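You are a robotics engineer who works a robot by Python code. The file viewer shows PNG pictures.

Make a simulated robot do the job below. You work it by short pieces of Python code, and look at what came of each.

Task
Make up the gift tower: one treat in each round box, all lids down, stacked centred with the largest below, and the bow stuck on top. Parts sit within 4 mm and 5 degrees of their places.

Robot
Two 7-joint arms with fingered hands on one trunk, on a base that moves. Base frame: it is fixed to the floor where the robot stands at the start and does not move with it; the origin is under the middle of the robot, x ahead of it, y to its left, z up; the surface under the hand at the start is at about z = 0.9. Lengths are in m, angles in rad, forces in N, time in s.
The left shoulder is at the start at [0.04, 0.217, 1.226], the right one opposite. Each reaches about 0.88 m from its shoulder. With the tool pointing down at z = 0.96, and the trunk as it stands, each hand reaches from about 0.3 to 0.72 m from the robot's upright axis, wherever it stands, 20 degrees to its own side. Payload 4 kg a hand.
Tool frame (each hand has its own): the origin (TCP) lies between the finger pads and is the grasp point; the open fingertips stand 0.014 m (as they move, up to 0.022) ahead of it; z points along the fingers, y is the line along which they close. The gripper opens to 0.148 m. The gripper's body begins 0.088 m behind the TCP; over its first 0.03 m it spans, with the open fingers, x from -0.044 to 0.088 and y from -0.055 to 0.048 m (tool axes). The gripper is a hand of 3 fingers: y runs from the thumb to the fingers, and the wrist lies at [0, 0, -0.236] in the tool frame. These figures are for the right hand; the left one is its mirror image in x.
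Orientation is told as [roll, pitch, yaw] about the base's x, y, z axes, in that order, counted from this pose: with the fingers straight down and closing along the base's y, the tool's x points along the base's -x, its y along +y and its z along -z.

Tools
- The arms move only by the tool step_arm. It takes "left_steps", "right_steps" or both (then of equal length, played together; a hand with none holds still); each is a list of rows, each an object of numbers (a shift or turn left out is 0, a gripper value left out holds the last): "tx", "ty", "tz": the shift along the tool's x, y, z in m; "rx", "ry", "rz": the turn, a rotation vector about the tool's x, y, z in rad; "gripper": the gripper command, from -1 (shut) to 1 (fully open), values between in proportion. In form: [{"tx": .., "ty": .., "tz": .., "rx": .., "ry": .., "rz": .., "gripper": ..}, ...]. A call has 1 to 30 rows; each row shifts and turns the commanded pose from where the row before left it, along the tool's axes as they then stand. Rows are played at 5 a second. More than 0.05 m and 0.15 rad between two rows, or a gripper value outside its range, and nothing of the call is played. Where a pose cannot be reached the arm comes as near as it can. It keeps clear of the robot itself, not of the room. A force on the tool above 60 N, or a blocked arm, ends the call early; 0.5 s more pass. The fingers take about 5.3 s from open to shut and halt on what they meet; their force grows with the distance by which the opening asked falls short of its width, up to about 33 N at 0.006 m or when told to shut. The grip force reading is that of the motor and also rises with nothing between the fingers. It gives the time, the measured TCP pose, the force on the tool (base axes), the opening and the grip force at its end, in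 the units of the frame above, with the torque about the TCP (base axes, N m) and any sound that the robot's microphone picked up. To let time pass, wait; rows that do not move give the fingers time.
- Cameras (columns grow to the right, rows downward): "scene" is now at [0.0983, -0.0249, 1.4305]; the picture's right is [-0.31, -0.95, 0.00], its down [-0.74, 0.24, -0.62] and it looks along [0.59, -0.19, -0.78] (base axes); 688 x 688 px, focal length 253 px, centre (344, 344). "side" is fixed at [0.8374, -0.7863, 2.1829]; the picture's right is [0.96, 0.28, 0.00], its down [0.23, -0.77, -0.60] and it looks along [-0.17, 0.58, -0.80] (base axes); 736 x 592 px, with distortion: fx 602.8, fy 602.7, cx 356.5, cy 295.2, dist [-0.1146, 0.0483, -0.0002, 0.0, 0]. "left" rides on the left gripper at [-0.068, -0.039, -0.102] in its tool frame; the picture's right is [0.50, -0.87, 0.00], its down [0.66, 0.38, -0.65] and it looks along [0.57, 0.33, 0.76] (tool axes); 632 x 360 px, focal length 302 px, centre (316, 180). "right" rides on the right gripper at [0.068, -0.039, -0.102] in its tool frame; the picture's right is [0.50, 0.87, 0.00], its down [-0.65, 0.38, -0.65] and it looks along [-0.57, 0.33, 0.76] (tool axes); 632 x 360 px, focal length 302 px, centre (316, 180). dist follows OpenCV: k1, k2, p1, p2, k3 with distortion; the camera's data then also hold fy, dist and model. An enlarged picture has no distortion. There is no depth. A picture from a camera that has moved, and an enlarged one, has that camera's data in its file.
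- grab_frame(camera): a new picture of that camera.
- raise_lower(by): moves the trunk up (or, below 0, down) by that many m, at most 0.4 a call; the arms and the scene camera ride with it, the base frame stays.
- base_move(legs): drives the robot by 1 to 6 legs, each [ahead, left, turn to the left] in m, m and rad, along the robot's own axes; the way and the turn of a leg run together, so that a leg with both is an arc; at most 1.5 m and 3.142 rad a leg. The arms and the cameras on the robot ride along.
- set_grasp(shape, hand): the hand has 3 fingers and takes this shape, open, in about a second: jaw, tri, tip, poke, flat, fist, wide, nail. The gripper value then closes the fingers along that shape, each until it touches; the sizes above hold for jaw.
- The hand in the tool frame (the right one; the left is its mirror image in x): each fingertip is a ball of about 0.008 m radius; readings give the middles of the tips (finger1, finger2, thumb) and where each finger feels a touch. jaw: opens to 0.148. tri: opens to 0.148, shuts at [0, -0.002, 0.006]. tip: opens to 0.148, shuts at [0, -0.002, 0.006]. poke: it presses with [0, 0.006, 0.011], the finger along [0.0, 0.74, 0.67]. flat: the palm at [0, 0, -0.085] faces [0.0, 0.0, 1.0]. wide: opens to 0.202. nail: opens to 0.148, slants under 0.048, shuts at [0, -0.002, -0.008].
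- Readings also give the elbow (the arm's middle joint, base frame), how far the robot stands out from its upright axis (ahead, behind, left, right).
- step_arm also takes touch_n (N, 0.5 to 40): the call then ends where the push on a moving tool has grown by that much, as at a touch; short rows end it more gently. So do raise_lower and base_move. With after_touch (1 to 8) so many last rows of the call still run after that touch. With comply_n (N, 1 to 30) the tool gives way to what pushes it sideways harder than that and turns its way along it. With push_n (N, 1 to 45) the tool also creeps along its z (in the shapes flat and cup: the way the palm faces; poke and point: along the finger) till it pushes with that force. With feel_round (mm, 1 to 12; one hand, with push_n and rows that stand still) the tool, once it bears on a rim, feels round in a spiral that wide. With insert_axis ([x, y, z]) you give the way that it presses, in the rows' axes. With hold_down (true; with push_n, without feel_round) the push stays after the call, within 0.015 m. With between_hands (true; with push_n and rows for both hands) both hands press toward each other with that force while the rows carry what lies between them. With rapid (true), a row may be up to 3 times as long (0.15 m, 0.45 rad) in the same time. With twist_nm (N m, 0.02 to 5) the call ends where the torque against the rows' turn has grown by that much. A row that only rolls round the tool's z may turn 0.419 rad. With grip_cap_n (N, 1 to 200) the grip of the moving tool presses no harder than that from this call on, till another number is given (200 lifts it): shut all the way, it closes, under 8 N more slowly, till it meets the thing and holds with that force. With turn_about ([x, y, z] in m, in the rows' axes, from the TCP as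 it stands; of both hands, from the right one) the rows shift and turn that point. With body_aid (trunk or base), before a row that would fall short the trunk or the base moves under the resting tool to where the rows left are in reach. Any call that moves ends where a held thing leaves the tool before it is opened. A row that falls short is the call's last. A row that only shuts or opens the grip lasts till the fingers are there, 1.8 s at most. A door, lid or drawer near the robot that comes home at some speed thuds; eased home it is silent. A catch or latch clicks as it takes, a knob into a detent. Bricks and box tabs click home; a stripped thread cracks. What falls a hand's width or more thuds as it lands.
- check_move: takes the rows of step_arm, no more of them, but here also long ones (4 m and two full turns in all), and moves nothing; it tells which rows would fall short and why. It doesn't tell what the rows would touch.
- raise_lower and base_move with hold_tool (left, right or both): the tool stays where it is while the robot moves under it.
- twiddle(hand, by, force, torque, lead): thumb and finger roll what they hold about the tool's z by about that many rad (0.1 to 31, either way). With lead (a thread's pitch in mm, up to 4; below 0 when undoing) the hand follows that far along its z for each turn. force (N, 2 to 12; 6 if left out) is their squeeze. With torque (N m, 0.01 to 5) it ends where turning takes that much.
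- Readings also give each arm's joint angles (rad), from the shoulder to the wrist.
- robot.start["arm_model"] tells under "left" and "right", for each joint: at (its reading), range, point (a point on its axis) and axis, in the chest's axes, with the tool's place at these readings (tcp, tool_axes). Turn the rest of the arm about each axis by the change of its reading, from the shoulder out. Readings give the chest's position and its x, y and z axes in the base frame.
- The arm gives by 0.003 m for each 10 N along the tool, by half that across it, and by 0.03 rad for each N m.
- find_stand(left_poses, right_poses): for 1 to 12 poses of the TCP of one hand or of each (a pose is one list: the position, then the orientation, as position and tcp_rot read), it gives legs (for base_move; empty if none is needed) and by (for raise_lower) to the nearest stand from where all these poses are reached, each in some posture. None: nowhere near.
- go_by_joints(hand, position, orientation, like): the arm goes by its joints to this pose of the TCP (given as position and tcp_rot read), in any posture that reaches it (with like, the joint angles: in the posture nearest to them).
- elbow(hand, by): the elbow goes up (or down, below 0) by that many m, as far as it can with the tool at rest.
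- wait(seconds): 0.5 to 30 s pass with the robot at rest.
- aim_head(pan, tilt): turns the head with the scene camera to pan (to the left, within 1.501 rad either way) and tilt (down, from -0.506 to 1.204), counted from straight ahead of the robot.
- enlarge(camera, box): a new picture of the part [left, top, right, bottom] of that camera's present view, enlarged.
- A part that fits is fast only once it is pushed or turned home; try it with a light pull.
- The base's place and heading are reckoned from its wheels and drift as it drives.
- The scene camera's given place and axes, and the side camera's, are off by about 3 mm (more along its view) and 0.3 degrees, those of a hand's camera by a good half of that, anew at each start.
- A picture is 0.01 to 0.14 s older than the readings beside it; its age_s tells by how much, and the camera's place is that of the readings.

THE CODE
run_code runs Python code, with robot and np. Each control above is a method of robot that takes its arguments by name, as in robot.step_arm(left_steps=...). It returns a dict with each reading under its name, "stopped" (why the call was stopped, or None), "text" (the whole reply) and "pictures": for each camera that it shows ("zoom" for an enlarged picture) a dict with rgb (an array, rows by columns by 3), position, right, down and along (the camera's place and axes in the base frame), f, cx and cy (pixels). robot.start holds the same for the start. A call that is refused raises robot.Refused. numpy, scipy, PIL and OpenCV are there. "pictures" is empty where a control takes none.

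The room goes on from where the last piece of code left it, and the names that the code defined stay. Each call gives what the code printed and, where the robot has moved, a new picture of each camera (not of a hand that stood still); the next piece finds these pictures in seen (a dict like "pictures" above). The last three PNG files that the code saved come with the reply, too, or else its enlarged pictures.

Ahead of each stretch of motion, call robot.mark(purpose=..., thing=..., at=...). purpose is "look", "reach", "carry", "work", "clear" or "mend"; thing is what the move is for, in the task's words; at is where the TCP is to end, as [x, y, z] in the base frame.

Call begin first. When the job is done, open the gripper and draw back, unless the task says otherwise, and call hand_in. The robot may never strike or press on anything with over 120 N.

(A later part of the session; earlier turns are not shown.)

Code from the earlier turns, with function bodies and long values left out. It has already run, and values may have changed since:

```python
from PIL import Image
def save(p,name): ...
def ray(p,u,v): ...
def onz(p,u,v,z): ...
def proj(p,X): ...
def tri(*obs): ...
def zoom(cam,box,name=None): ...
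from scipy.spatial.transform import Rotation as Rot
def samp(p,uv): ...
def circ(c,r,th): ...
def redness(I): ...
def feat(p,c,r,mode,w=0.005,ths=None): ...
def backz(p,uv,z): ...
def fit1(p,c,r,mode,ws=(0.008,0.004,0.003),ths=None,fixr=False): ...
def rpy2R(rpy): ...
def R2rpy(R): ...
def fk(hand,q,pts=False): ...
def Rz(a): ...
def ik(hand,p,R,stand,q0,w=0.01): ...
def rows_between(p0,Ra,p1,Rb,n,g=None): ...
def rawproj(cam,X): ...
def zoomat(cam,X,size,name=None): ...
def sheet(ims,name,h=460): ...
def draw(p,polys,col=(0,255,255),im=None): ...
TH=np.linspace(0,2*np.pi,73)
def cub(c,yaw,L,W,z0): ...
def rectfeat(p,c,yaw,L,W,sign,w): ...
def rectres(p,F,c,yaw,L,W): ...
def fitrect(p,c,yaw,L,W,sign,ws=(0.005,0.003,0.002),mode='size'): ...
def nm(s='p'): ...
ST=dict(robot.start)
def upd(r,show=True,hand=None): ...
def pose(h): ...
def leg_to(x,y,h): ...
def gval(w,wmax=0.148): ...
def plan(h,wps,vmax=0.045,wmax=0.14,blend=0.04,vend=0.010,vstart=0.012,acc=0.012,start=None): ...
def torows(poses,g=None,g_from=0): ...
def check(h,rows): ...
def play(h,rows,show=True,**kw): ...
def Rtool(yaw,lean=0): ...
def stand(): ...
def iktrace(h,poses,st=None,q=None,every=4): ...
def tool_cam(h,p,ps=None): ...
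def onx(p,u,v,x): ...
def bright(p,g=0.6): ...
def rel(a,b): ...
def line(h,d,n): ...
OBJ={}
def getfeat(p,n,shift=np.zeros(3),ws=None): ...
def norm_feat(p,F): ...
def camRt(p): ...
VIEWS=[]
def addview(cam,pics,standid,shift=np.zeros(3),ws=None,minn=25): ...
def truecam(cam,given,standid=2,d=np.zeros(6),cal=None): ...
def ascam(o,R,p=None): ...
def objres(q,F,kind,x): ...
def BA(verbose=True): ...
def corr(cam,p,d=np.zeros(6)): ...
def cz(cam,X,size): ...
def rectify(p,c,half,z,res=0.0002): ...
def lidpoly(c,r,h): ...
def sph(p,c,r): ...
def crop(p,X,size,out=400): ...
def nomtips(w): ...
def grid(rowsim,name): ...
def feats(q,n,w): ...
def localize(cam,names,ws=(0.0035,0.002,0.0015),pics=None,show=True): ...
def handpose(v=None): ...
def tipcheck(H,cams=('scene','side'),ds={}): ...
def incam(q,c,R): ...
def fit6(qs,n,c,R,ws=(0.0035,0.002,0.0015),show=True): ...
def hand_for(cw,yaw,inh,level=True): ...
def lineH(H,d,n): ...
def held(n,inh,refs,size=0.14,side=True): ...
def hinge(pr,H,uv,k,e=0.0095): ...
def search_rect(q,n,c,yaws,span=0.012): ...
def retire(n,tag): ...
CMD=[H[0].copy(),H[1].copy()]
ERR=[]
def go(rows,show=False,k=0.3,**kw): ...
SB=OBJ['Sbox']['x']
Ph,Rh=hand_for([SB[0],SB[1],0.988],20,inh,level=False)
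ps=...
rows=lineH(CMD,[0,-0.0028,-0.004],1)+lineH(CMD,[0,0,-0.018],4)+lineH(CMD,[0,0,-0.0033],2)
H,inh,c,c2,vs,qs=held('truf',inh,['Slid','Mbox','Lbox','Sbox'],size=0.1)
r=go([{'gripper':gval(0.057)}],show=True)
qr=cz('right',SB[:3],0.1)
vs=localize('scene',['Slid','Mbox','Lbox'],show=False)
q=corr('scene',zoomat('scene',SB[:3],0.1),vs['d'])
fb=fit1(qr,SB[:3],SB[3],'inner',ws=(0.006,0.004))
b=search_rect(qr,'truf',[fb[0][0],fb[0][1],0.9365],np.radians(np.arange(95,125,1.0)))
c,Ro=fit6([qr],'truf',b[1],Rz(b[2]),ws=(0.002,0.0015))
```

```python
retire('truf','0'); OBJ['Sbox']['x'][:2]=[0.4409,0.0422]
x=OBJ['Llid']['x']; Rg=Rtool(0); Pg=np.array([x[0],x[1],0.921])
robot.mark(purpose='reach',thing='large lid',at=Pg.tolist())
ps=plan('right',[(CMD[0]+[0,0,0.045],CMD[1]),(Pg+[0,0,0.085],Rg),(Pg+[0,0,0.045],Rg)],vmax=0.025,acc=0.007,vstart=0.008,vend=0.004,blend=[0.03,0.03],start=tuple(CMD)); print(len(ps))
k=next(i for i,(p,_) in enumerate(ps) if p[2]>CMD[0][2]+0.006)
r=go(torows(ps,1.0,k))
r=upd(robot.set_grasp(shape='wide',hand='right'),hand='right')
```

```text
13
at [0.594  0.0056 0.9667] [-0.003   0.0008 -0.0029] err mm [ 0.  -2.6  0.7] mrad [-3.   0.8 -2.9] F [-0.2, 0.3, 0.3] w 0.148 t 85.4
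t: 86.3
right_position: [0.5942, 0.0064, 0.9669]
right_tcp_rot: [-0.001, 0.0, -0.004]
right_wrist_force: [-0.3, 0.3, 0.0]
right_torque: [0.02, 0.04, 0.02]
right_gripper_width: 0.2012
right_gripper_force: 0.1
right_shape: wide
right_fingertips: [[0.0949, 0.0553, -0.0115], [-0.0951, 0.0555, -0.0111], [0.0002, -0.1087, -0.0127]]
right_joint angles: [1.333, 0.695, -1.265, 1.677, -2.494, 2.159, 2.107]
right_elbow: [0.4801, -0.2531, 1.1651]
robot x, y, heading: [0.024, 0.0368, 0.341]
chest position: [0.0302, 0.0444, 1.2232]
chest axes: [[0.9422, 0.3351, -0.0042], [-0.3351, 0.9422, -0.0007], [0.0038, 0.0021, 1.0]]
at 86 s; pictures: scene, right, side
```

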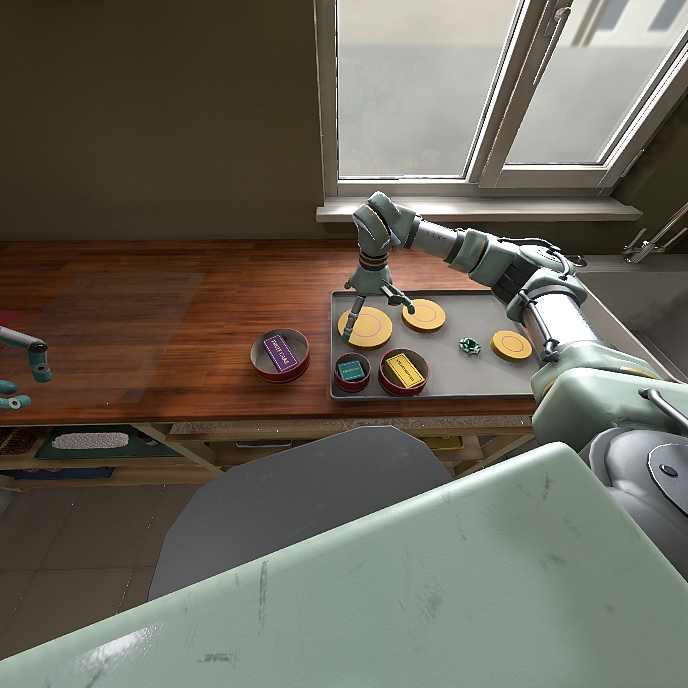

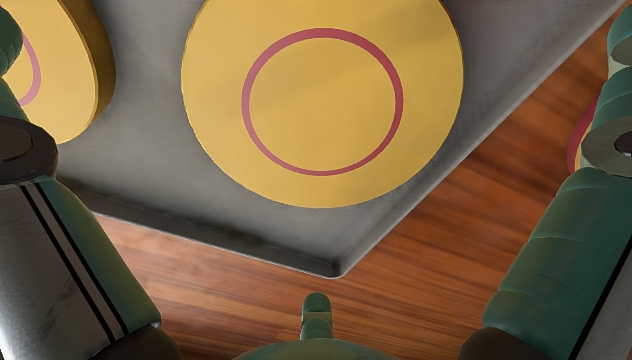

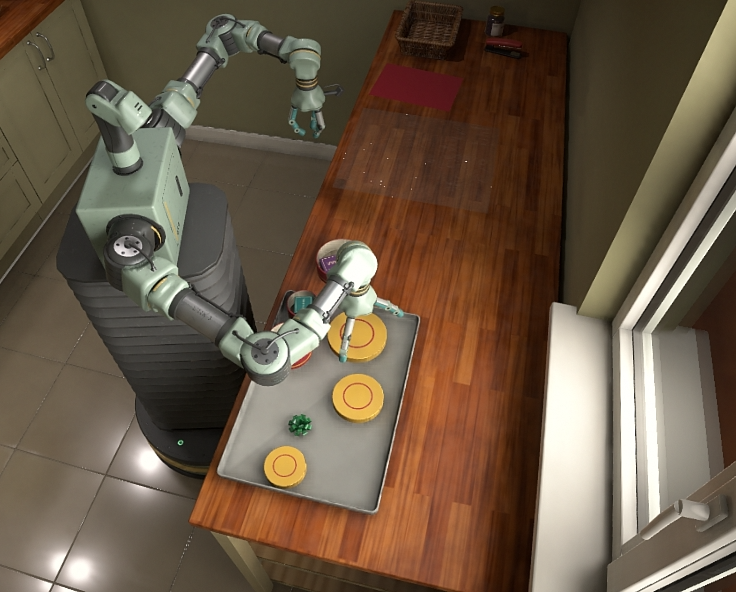

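```python
v=localize('right',['Llid']); H=handpose(v); print('vision',H[0],R2rpy(H[1]),CMD[0])
r=go(torows(plan('right',[(Pg+[0,0,0.014],Rg)],vmax=0.006,vstart=0.006,vend=0.004,start=tuple(CMD)),gval(0.166,0.202)))
print(ST['right_fingertips'])
v=localize('right',['Llid']); H=handpose(v); print('vision',H[0],R2rpy(H[1]),CMD[0])
vs=localize('scene',['Sbox','Mbox','Lbox','Llid']); tipcheck(H,ds={'scene':vs['d']})
```

```text
right Llid inliers 120 / 120 med 0.023
 d [-0.5  0.  -0.5  0.2 -0.2  0. ]
vision [0.5939 0.005  0.9672] [-0.0034  0.0008 -0.0028] [0.594  0.0074 0.9662]
at [0.594  0.0071 0.9368] [-0.0037  0.0018 -0.0039] err mm [-0.1 -1.   1.8] mrad [-3.7  1.8 -3.8] F [0.2, 0.4, -0.2] w 0.165 t 88.0
[[0.0783, 0.045, 0.001], [-0.0782, 0.0456, 0.0012], [0.0002, -0.0913, 0.0006]]
  right Llid inliers 120 / 120 med 0.022
 d [-0.2 -0.3 -0.1  0.2 -0.   0.1]
vision [0.5938 0.0068 0.9367] [-0.0037  0.0021 -0.0039] [0.594  0.0079 0.9356]
  scene Sbox inliers 120 / 120 med 0.068
  scene Mbox inliers 120 / 120 med 0.035
  scene Lbox inliers 120 / 120 med 0.062
  scene Llid inliers 84 / 120 med 0.041
 d [ 0.1 -0.2 -0.2 -0.2 -0.3  0.4]
at 88 s; pictures: scene, right, side, p_027.png
```

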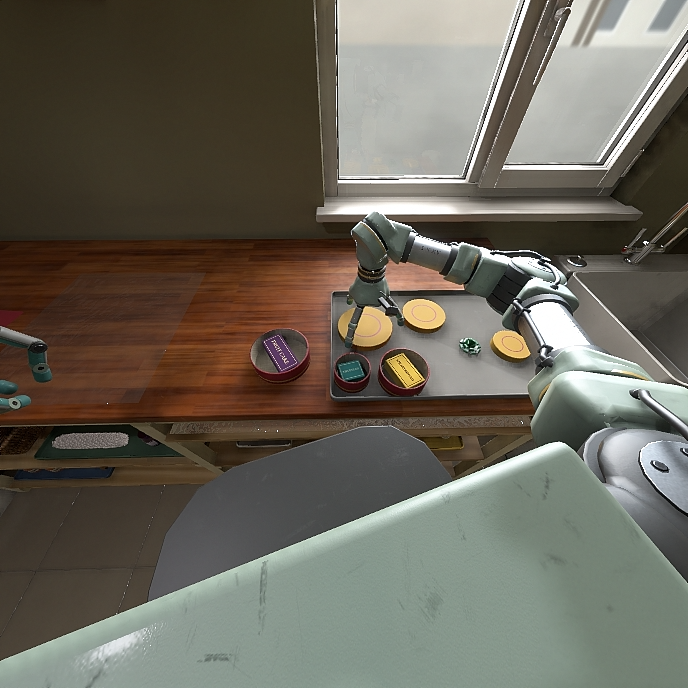

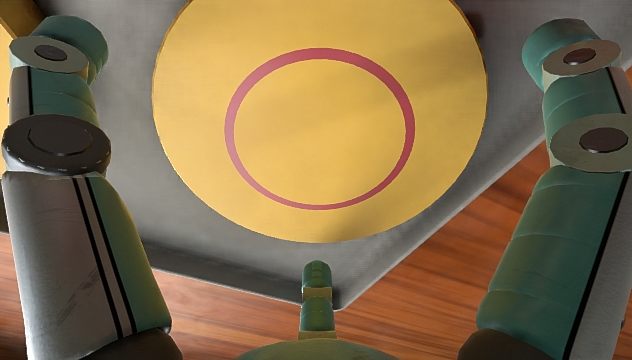

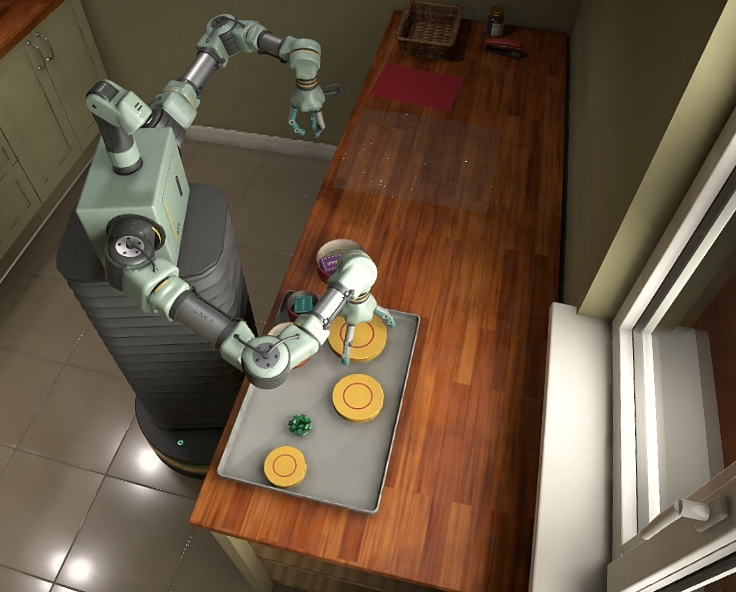

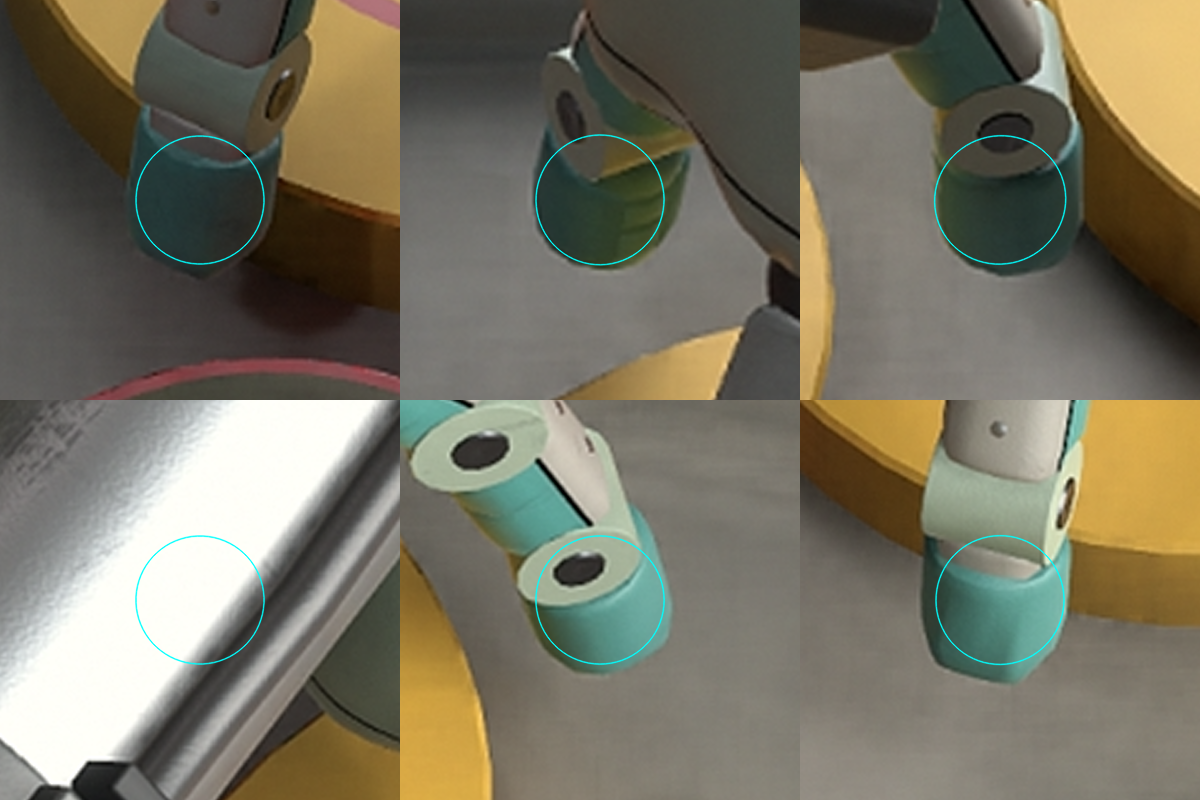

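```python
VIEWS.append(v)
r=go(lineH(CMD,[0.0002,0.001,-0.0155],4),touch_n=3)
if not r['stopped']: r=go([{'gripper':-1},{},{}],show=True,grip_cap_n=12)
H=handpose(); x=OBJ['Llid']['x']; qr=cz('right',x[:3],0.12)
c,Ro=fit6([qr],'Llid',x[:3],np.eye(3)); inh=(H[1].T@(c-H[0]),H[1].T@Ro); print(inh[0])
print('tips in frame',(H[0]+np.array(ST['right_fingertips'])@H[1].T-c)@Ro)
Image.fromarray(zoomat('scene',x[:3],0.2)['rgb']).save(nm())
```

```text
at [0.5945 0.0082 0.9204] [-0.0025  0.0032 -0.003 ] err mm [ 0.3 -0.6  0.3] mrad [-1.4  2.7 -1.8] F [0.2, -0.8, 0.0] w 0.1651 t 89.2
t: 90.9
right_position: [0.5951, 0.0085, 0.921]
right_tcp_rot: [-0.003, 0.002, -0.004]
right_wrist_force: [0.5, -0.4, 2.2]
right_mean force: [-0.02, 0.16, 0.45]
right_torque: [-0.06, 0.03, 0.0]
right_gripper_width: 0.1444
right_gripper_force: 11.3
right_shape: wide
right_fingertips: [[0.07, 0.0397, 0.0058], [-0.0662, 0.0386, 0.0064], [-0.001, -0.0789, 0.0071]]
right_touch: [[0.0636, 0.0376, -0.001], [-0.0629, 0.0365, 0.0003], [-0.0001, -0.0729, -0.0014]]
right_joint angles: [1.241, 0.677, -1.264, 1.646, -2.525, 2.075, 2.131]
right_elbow: [0.4772, -0.2477, 1.1345]
right joints allow a turn about the tool's z of: [1.047, -5.411]
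robot x, y, heading: [0.024, 0.0368, 0.341]
chest position: [0.03, 0.0444, 1.2233]
chest axes: [[0.9422, 0.3351, -0.0041], [-0.3351, 0.9422, -0.0008], [0.0036, 0.0021, 1.0]]
at [0.5949 0.0089 0.9212] [-0.0042  0.0015 -0.0023] err mm [0.6 0.2 1.1] mrad [-2.7  0.1 -0.6] F [0.5, -0.4, 2.2] w 0.1444 t 90.9
Llid at [0.5937 0.0088 0.9232] rpy deg [ 0.05 -0.13 -0.  ] med 0.021 inl 123 / 123
[ 0.0012 -0.0001 -0.0019]
tips in frame [[-0.0687  0.0399 -0.0077]
 [ 0.0675  0.0385 -0.0088]
 [ 0.002  -0.0789 -0.0087]]
at 91 s; pictures: scene, right, side, p_028.png
```

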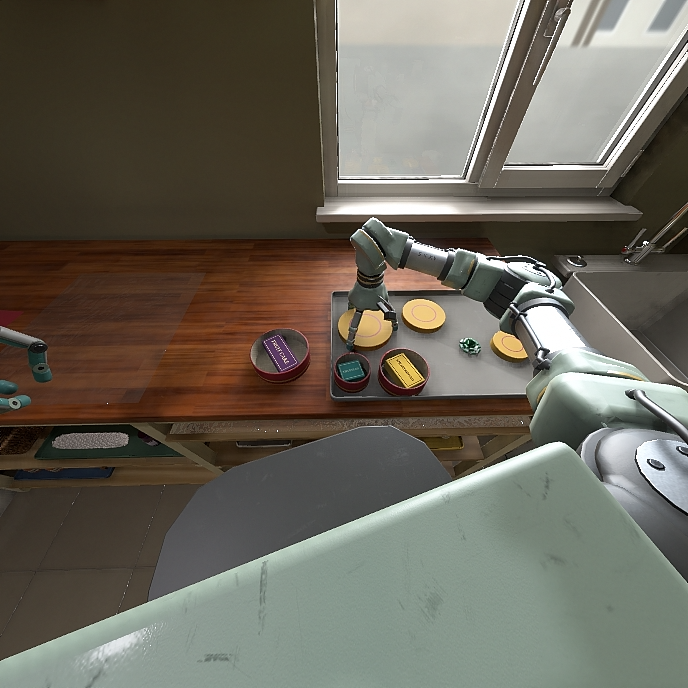

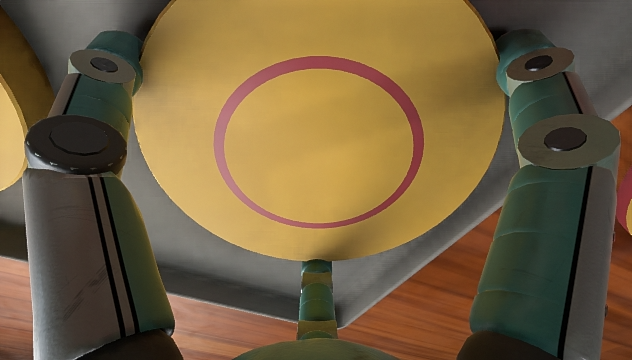

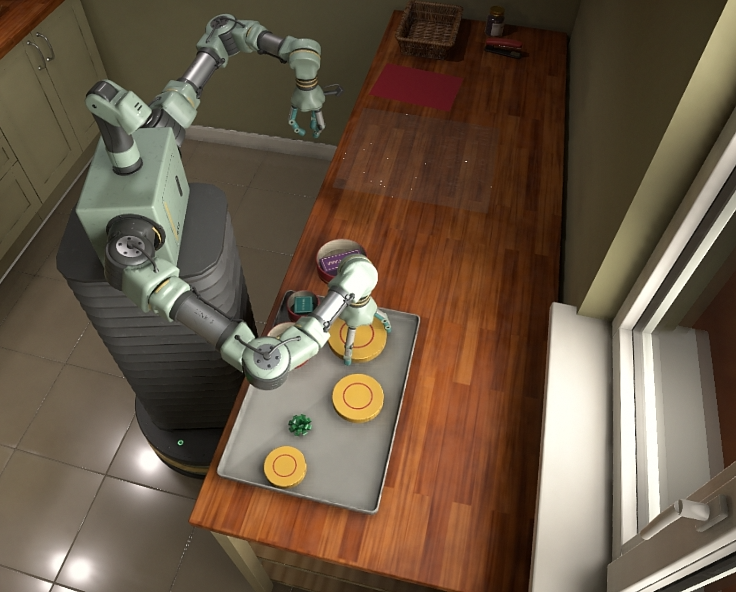

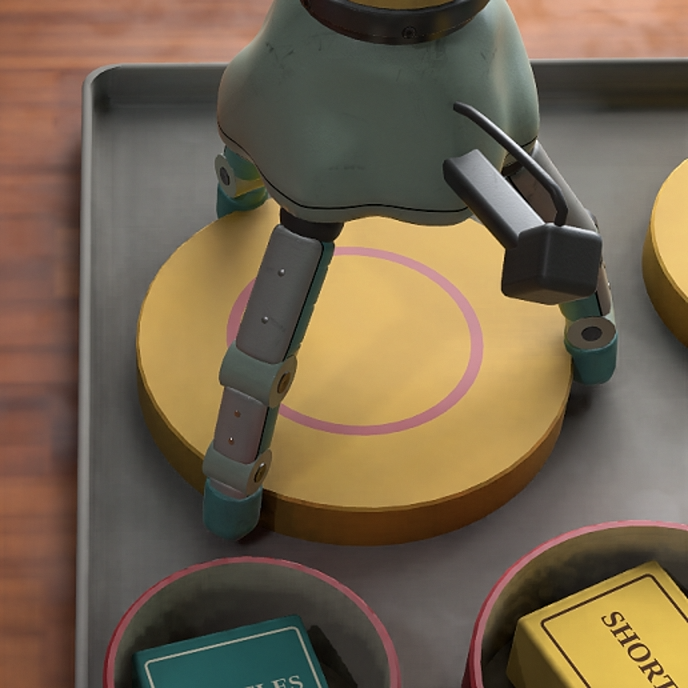

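```python
retire('Llid','0'); LBx=OBJ['Lbox']['x']
Ph,Rh=hand_for([LBx[0],LBx[1],0.9755],30,inh)
robot.mark(purpose='carry',thing='large lid',at=(Ph-[0,0,0.029]).tolist())
ps=plan('right',[(CMD[0]+[0,0,0.09],CMD[1]),(Ph+[0,0,0.04],Rh),(Ph,Rh)],vmax=0.032,acc=0.007,vstart=0.006,vend=0.003,blend=[0.04,0.025],start=tuple(CMD)); print(len(ps))
r=go(torows(ps))
def lidmeas(n,box,inh,refs,size,rl,rb):
    H=handpose(); cw=H[0]+H[1]@inh[0]; qr=cz('right',cw,0.12)
    c,Ro=fit6([qr],n,cw,np.eye(3)); inh2=(H[1].T@(c-H[0]),H[1].T@Ro); print(' in hand',inh2[0],'change',inh2[0]-inh[0])
    vs=localize('scene',refs,show=False); qsc=corr('scene',zoomat('scene',cw-[0,0,0.02],size),vs['d']); qsd=cz('side',cw-[0,0,0.02],size)
    c2,Ro2=fit6([qsc,qsd],n,c,Ro); X=OBJ[box]['x']; rr=OBJ[n]['x'][3]
    for nme,q in(('scene',qsc),('side',qsd)): f=fit1(q,c2,rr,'ring',ws=(0.004,0.004)); print('  ',nme,f[0],round(f[1]-rr,5),round(f[2]*1000,3))
    print(' lid - box (mm)',((c2-X[:3])*1000).round(2))
    ims=[]
    for q in(qsc,qsd):
        q=crop(q,cw-[0,0,0.025],size,700); ims.append(draw(q,[circ(X[:3]-[0,0,0.0448],rb,TH)[::1]]+[c2+circ([0,0,-0.02],rl,TH)@Ro2.T]))
    sheet(ims,nm(),700)
    return H,inh2,c2,Ro,Ro2,(qr,qsc,qsd)
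H,inh,c2,Ro,Ro2,qs=lidmeas('Llid','Lbox',inh,['Sbox','Mbox'],0.19,0.073,0.069)
```

```text
16
at [0.4897 0.2198 0.9733] [-0.003   0.0026  0.5235] err mm [-0.5  2.1 -0.2] mrad [ 2.4  0.1 -0.1] F [1.2, -0.1, -1.2] w 0.1444 t 94.3
Llid at [0.4887 0.2194 0.9751] rpy deg [0.25 0.01 0.  ] med 0.02 inl 123 / 123
 in hand [ 0.0011  0.0001 -0.0017] change [-0.0001  0.0002  0.0002]
Llid at [0.4893 0.2189 0.9748] rpy deg [0.1  0.05 0.  ] med 0.105 inl 127 / 243
   scene [0.4893 0.2187 0.9748] -0.0001 0.107
   side [0.4893 0.2189 0.9748] 4e-05 1.168
 lid - box (mm) [ 0.08  1.84 30.4 ]
at 94 s; pictures: scene, right, side, p_029.png
```

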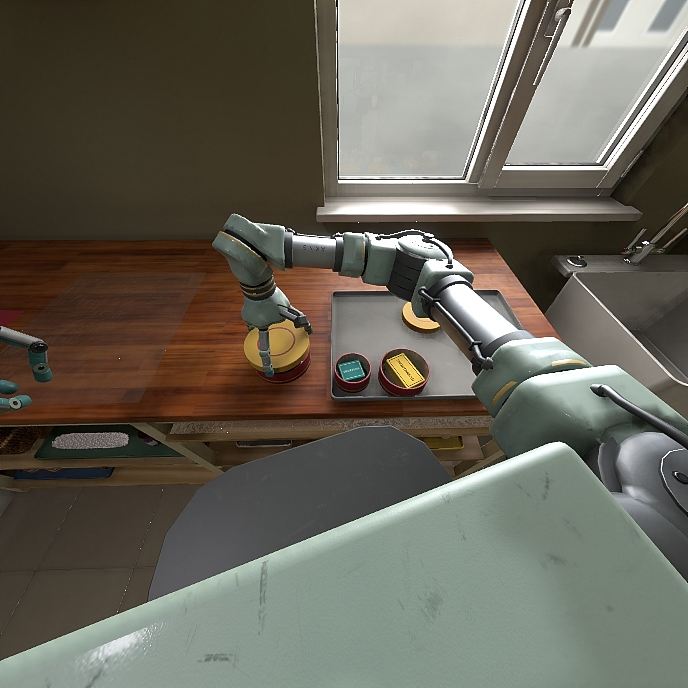

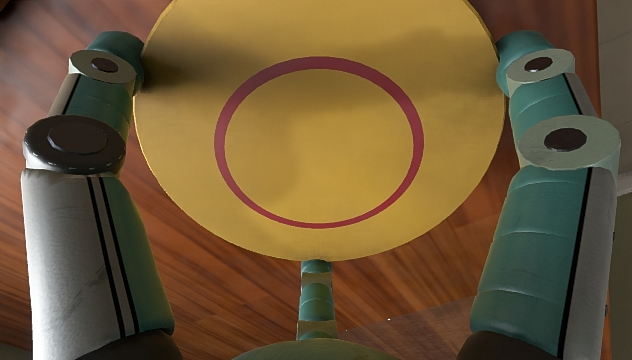

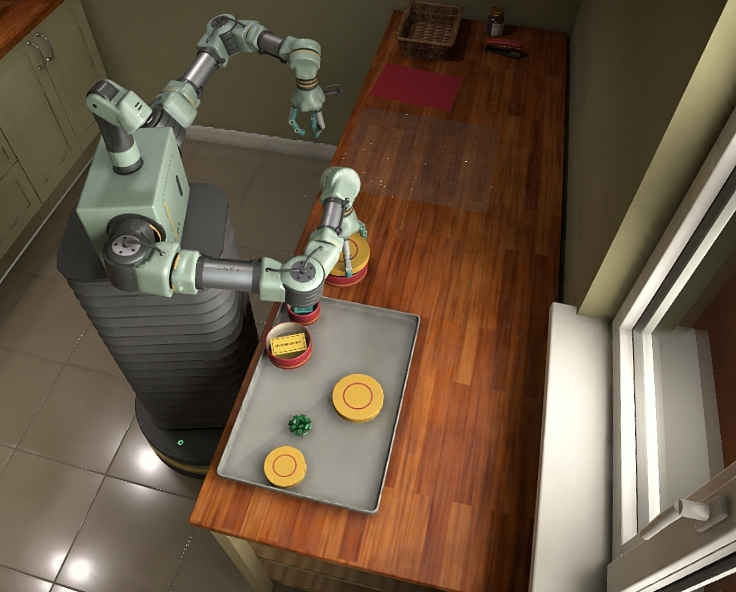

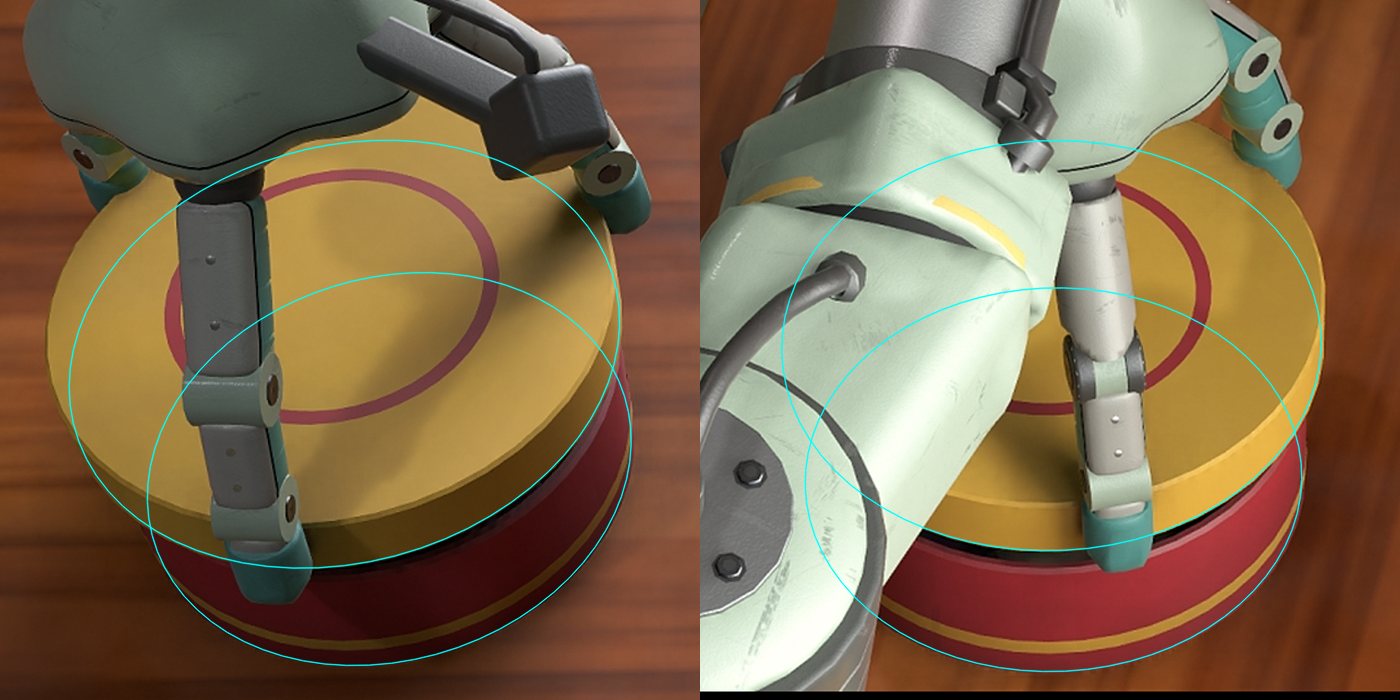

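```python
r=go(lineH(CMD,[-0.0001,-0.0018,-0.0075],3))
H,inh,c2,Ro,Ro2,qs=lidmeas('Llid','Lbox',inh,['Sbox','Mbox'],0.19,0.073,0.069)
```

```text
at [0.4908 0.2173 0.9643] [-0.0055  0.004   0.5228] err mm [ 0.8  0.8 -1.7] mrad [-1.3  0.  -0.7] F [0.0, -0.5, -0.5] w 0.1444 t 95.4
Llid at [0.4897 0.2167 0.966 ] rpy deg [0.05 0.02 0.  ] med 0.023 inl 123 / 123
 in hand [ 0.0012 -0.     -0.0017] change [ 0.0001 -0.0001  0.    ]
Llid at [0.4901 0.2159 0.9665] rpy deg [0.09 0.11 0.  ] med 0.103 inl 133 / 243
   scene [0.4901 0.2156 0.9665] -0.0002 0.137
   side [0.4899 0.2158 0.9665] 0.00012 1.122
 lid - box (mm) [ 0.83 -1.17 22.07]
at 95 s; pictures: scene, right, side, p_030.png
```

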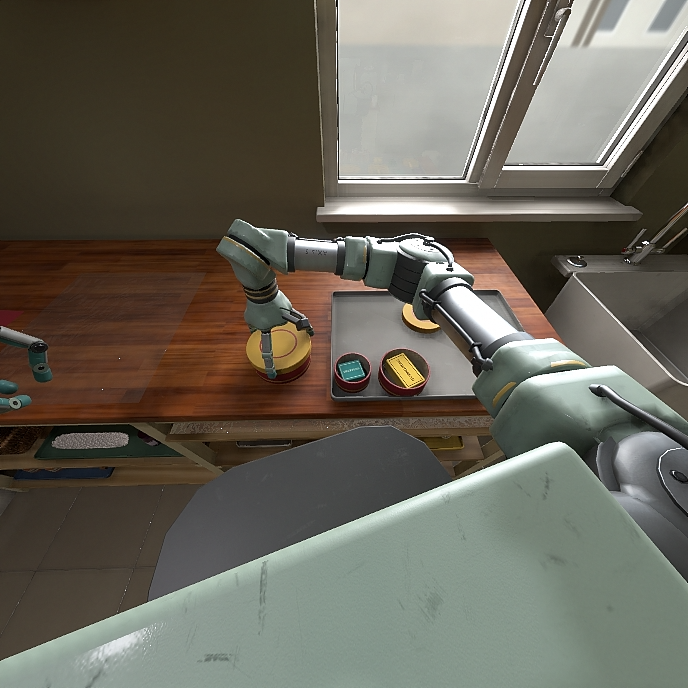

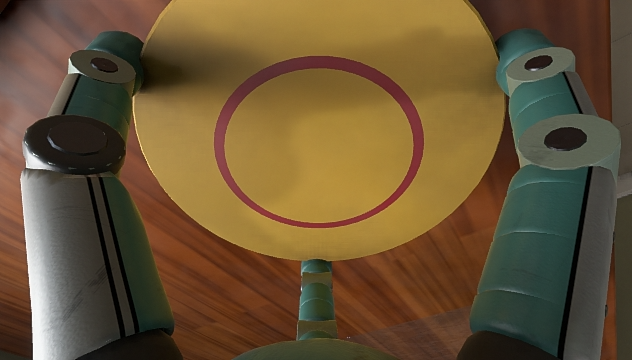

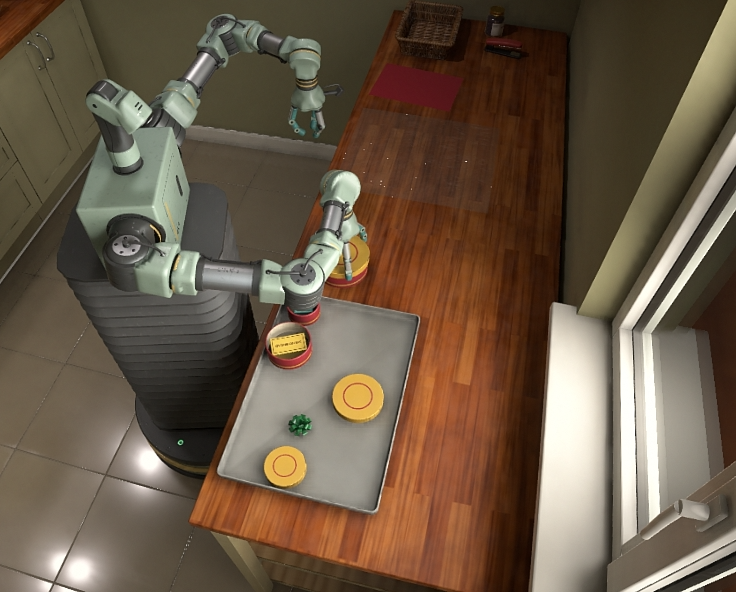

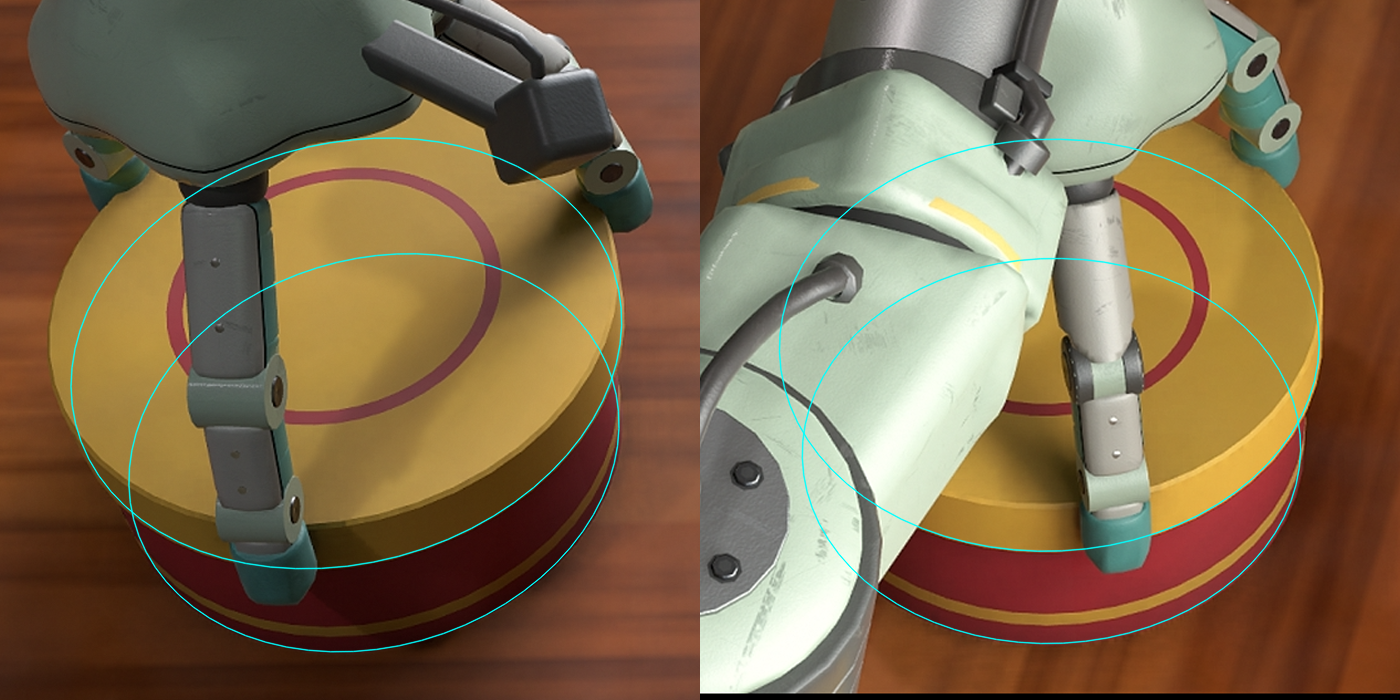

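```python
r=go(lineH(CMD,[-0.0005,0.0007,-0.0004],1)+lineH(CMD,[0,0,-0.0046],3)+lineH(CMD,[0,0,-0.018],6),touch_n=3,show=True)
H,inh,c2,Ro,Ro2,qs=lidmeas('Llid','Lbox',inh,['Sbox','Mbox'],0.19,0.073,0.069)
```

```text
t: 98.1
right_position: [0.4907, 0.218, 0.9451]
right_tcp_rot: [-0.001, 0.002, 0.517]
right_wrist_force: [0.6, 0.8, 0.3]
right_torque: [-0.01, 0.0, -0.05]
right_gripper_width: 0.1444
right_gripper_force: 11.9
right_shape: wide
right_fingertips: [[0.07, 0.0397, 0.0058], [-0.0678, 0.0385, 0.0063], [-0.001, -0.0789, 0.0071]]
right_touch: [[0.064, 0.0374, -0.001], [-0.0634, 0.0358, 0.0003], [-0.0002, -0.0729, -0.0009]]
right_joint angles: [1.37, 0.178, -1.408, 1.541, -2.485, 2.086, 2.019]
right_elbow: [0.4876, -0.0607, 1.1581]
right joints allow a turn about the tool's z of: [1.222, -5.236]
robot x, y, heading: [0.024, 0.0368, 0.341]
chest position: [0.0314, 0.044, 1.2239]
chest axes: [[0.9422, 0.3351, -0.0043], [-0.3351, 0.9422, -0.0017], [0.0035, 0.003, 1.0]]
stopped in row 10 (right hand): the force on the tool changed by as much as was asked; the commanded pose now lies on the row's line, as far along as the tool got
STOPPED stopped in row 10 (right hand): the force on the tool changed by as much as was asked; the commanded pose now lies on the row's line, as far along as the tool got
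at [0.4892 0.2174 0.9455] [-0.004   0.0042  0.5227] err mm [-0.6 -0.   0. ] mrad [ 0.4  1.  -0.7] F [0.6, 0.8, 0.3] w 0.1444 t 98.1
Llid at [0.4882 0.2168 0.9475] rpy deg [0.09 0.01 0.  ] med 0.017 inl 123 / 123
 in hand [ 0.0011 -0.0001 -0.002 ] change [-0.0001 -0.     -0.0003]
Llid at [0.4894 0.2162 0.9478] rpy deg [ 0.05  0.01 -0.  ] med 0.08 inl 137 / 243
   scene [0.4894 0.2161 0.9478] -8e-05 0.101
   side [0.4893 0.2161 0.9478] 7e-05 0.873
 lid - box (mm) [ 0.16 -0.86  3.34]
at 98 s; pictures: scene, right, side, p_031.png
```

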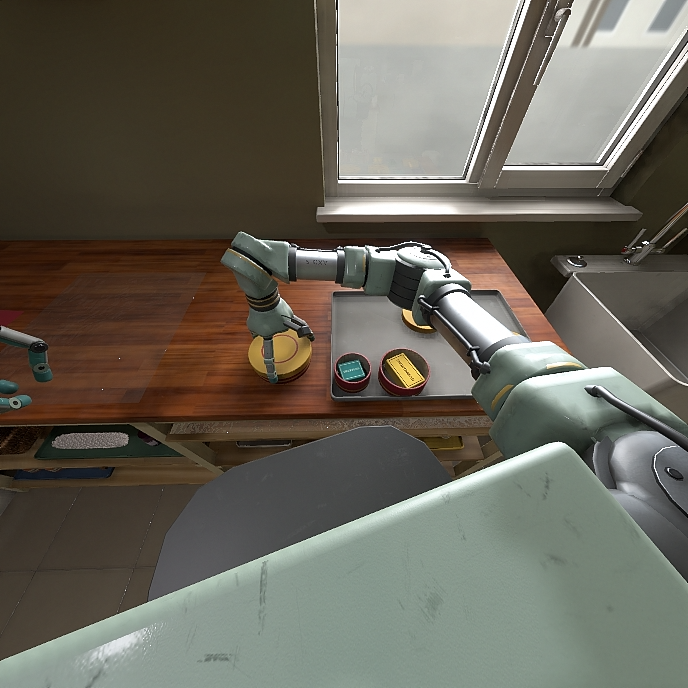

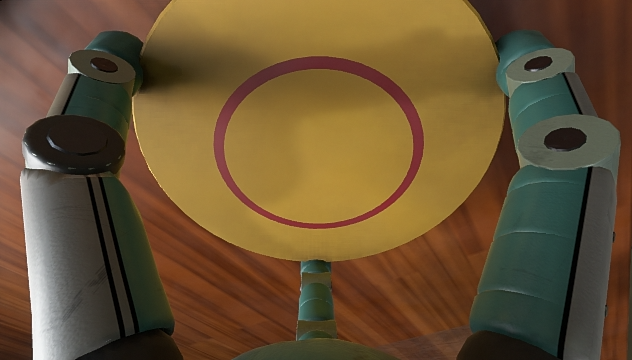

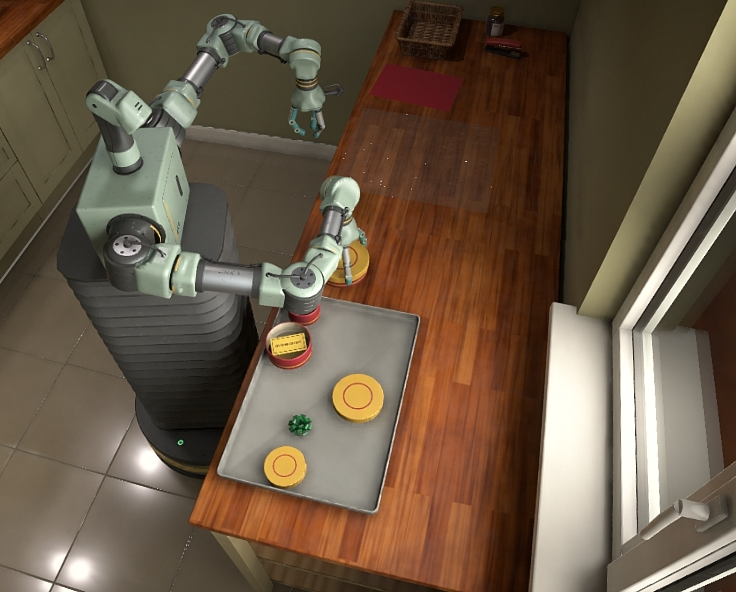

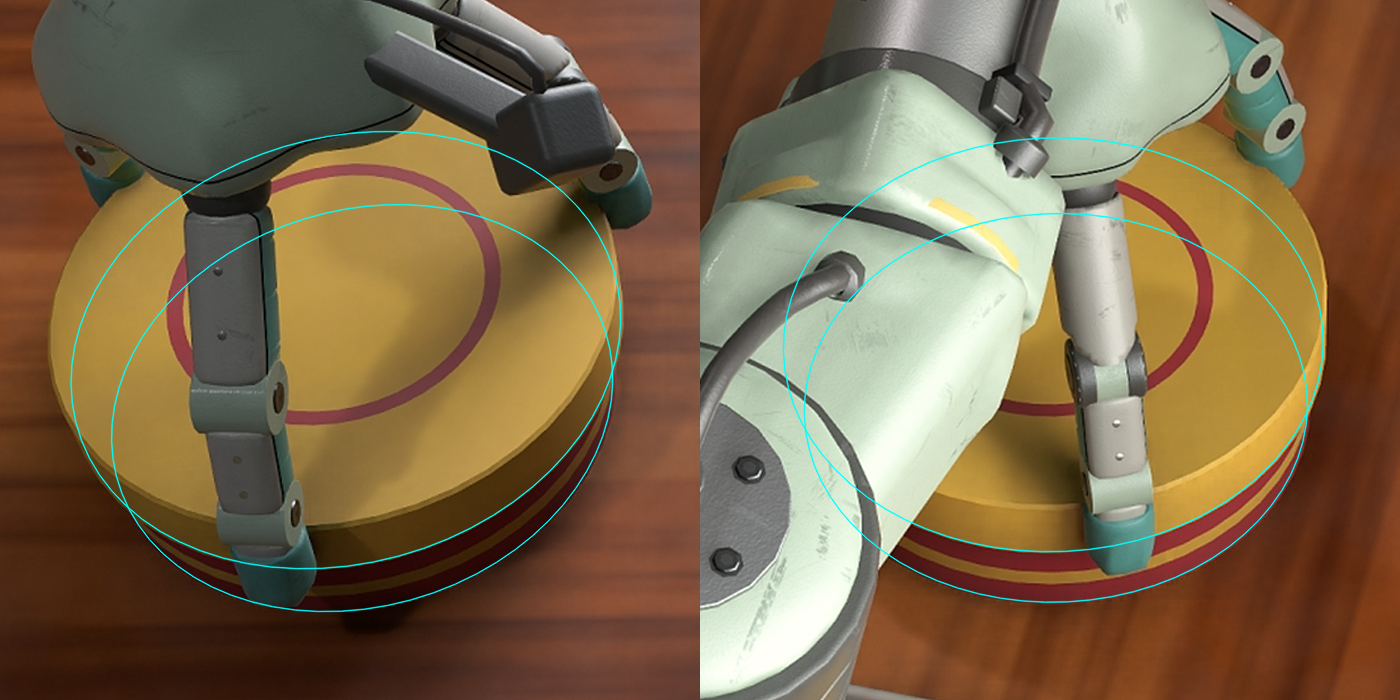

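```python
robot.mark(purpose='work',thing='large lid',at=H[0].tolist())
r=go([{} for _ in range(6)],push_n=16,show=True,grip_cap_n=16)
H,inh,c2,Ro,Ro2,qs=lidmeas('Llid','Lbox',inh,['Sbox','Mbox'],0.19,0.073,0.069)
```

```text
t: 99.4
right_position: [0.49, 0.2178, 0.943]
right_tcp_rot: [-0.003, -0.004, 0.519]
right_wrist_force: [0.5, -0.8, 15.9]
right_mean force: [0.46, -0.17, 11.09]
right_torque: [-0.01, -0.03, -0.06]
right_gripper_width: 0.1436
right_gripper_force: 16.0
right_shape: wide
right_fingertips: [[0.07, 0.0397, 0.0058], [-0.0672, 0.0385, 0.0059], [-0.0002, -0.0799, 0.0058]]
right_touch: [[0.0637, 0.038, -0.0016], [-0.063, 0.036, 0.0006], [0.0006, -0.0732, -0.003]]
right_joint angles: [1.365, 0.18, -1.408, 1.538, -2.489, 2.077, 2.019]
right_elbow: [0.4848, -0.0628, 1.1562]
right joints allow a turn about the tool's z of: [1.222, -5.236]
robot x, y, heading: [0.024, 0.0367, 0.341]
chest position: [0.0295, 0.0449, 1.2249]
chest axes: [[0.9422, 0.3351, -0.0029], [-0.3351, 0.9422, -0.0016], [0.0022, 0.0024, 1.0]]
at [0.4897 0.2166 0.9452] [-0.0033 -0.0019  0.5198] err mm [ 0.1 -0.9  0. ] mrad [ 3.9 -4.3 -3.3] F [0.5, -0.8, 15.9] w 0.1436 t 99.4
Llid at [0.4886 0.2158 0.9487] rpy deg [ 0.05 -0.03  0.  ] med 0.023 inl 123 / 123
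 in hand [ 0.0013 -0.0002 -0.0035] change [ 0.0002 -0.0001 -0.0015]
Llid at [0.4892 0.216  0.9477] rpy deg [ 0.04 -0.02 -0.  ] med 0.089 inl 141 / 242
   scene [0.4893 0.216  0.9477] -3e-05 0.084
   side [0.4892 0.2159 0.9477] 5e-05 0.562
 lid - box (mm) [ 0.01 -1.06  3.3 ]
at 99 s; pictures: scene, side, p_032.png
```

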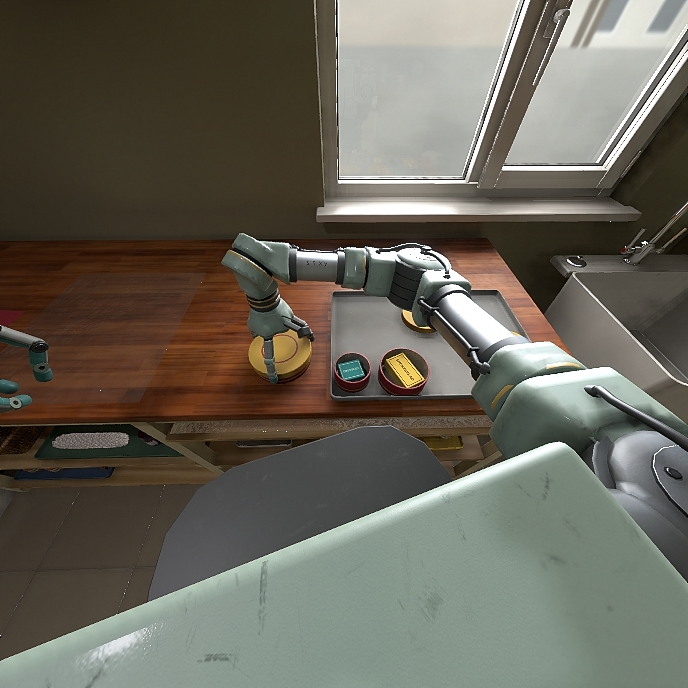

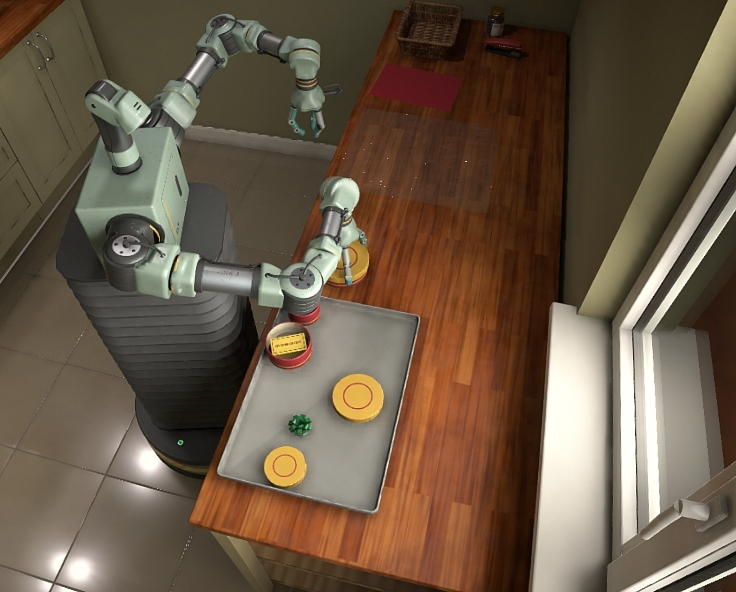

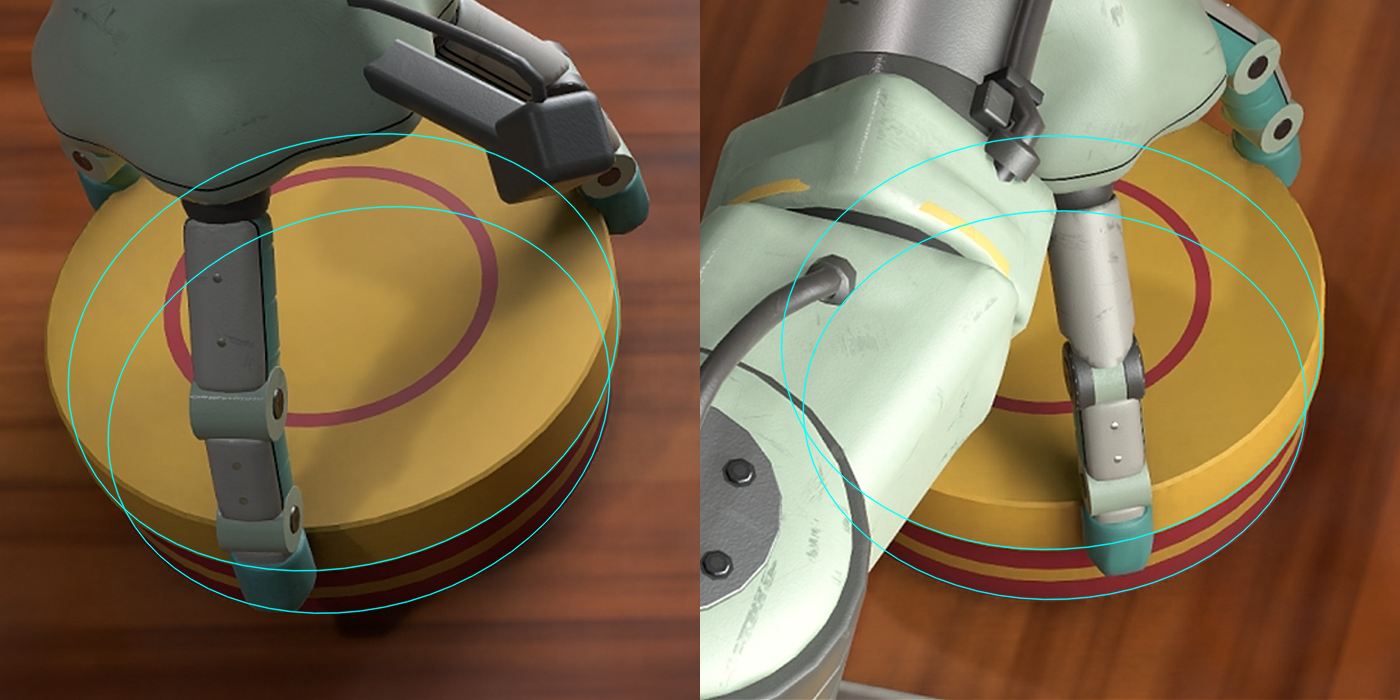

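```python
q0=qs
r=go(lineH(CMD,[0,0,0.0075],3),k=0.3)
H,inh,c2,Ro,Ro2,qs=lidmeas('Llid','Lbox',inh,['Sbox','Mbox'],0.19,0.073,0.069)
```

```text
at [0.4899 0.2178 0.9457] [-0.0037  0.001   0.5209] err mm [ 0.3  0.6 -7. ] mrad [ 0.9 -0.7 -1.2] F [-0.3, -1.6, 2.9] w 0.1435 t 100.3
Llid at [0.4886 0.2171 0.9483] rpy deg [ 0.12 -0.03 -0.  ] med 0.02 inl 123 / 123
 in hand [ 0.0014 -0.0001 -0.0026] change [0.0001 0.0001 0.0009]
Llid at [0.4894 0.2161 0.9477] rpy deg [ 0.02 -0.07 -0.  ] med 0.066 inl 138 / 243
   scene [0.4894 0.216  0.9477] -4e-05 0.073
   side [0.4894 0.2162 0.9477] -2e-05 0.775
 lid - box (mm) [ 0.16 -0.94  3.3 ]
at 100 s; pictures: scene, side, p_033.png
```

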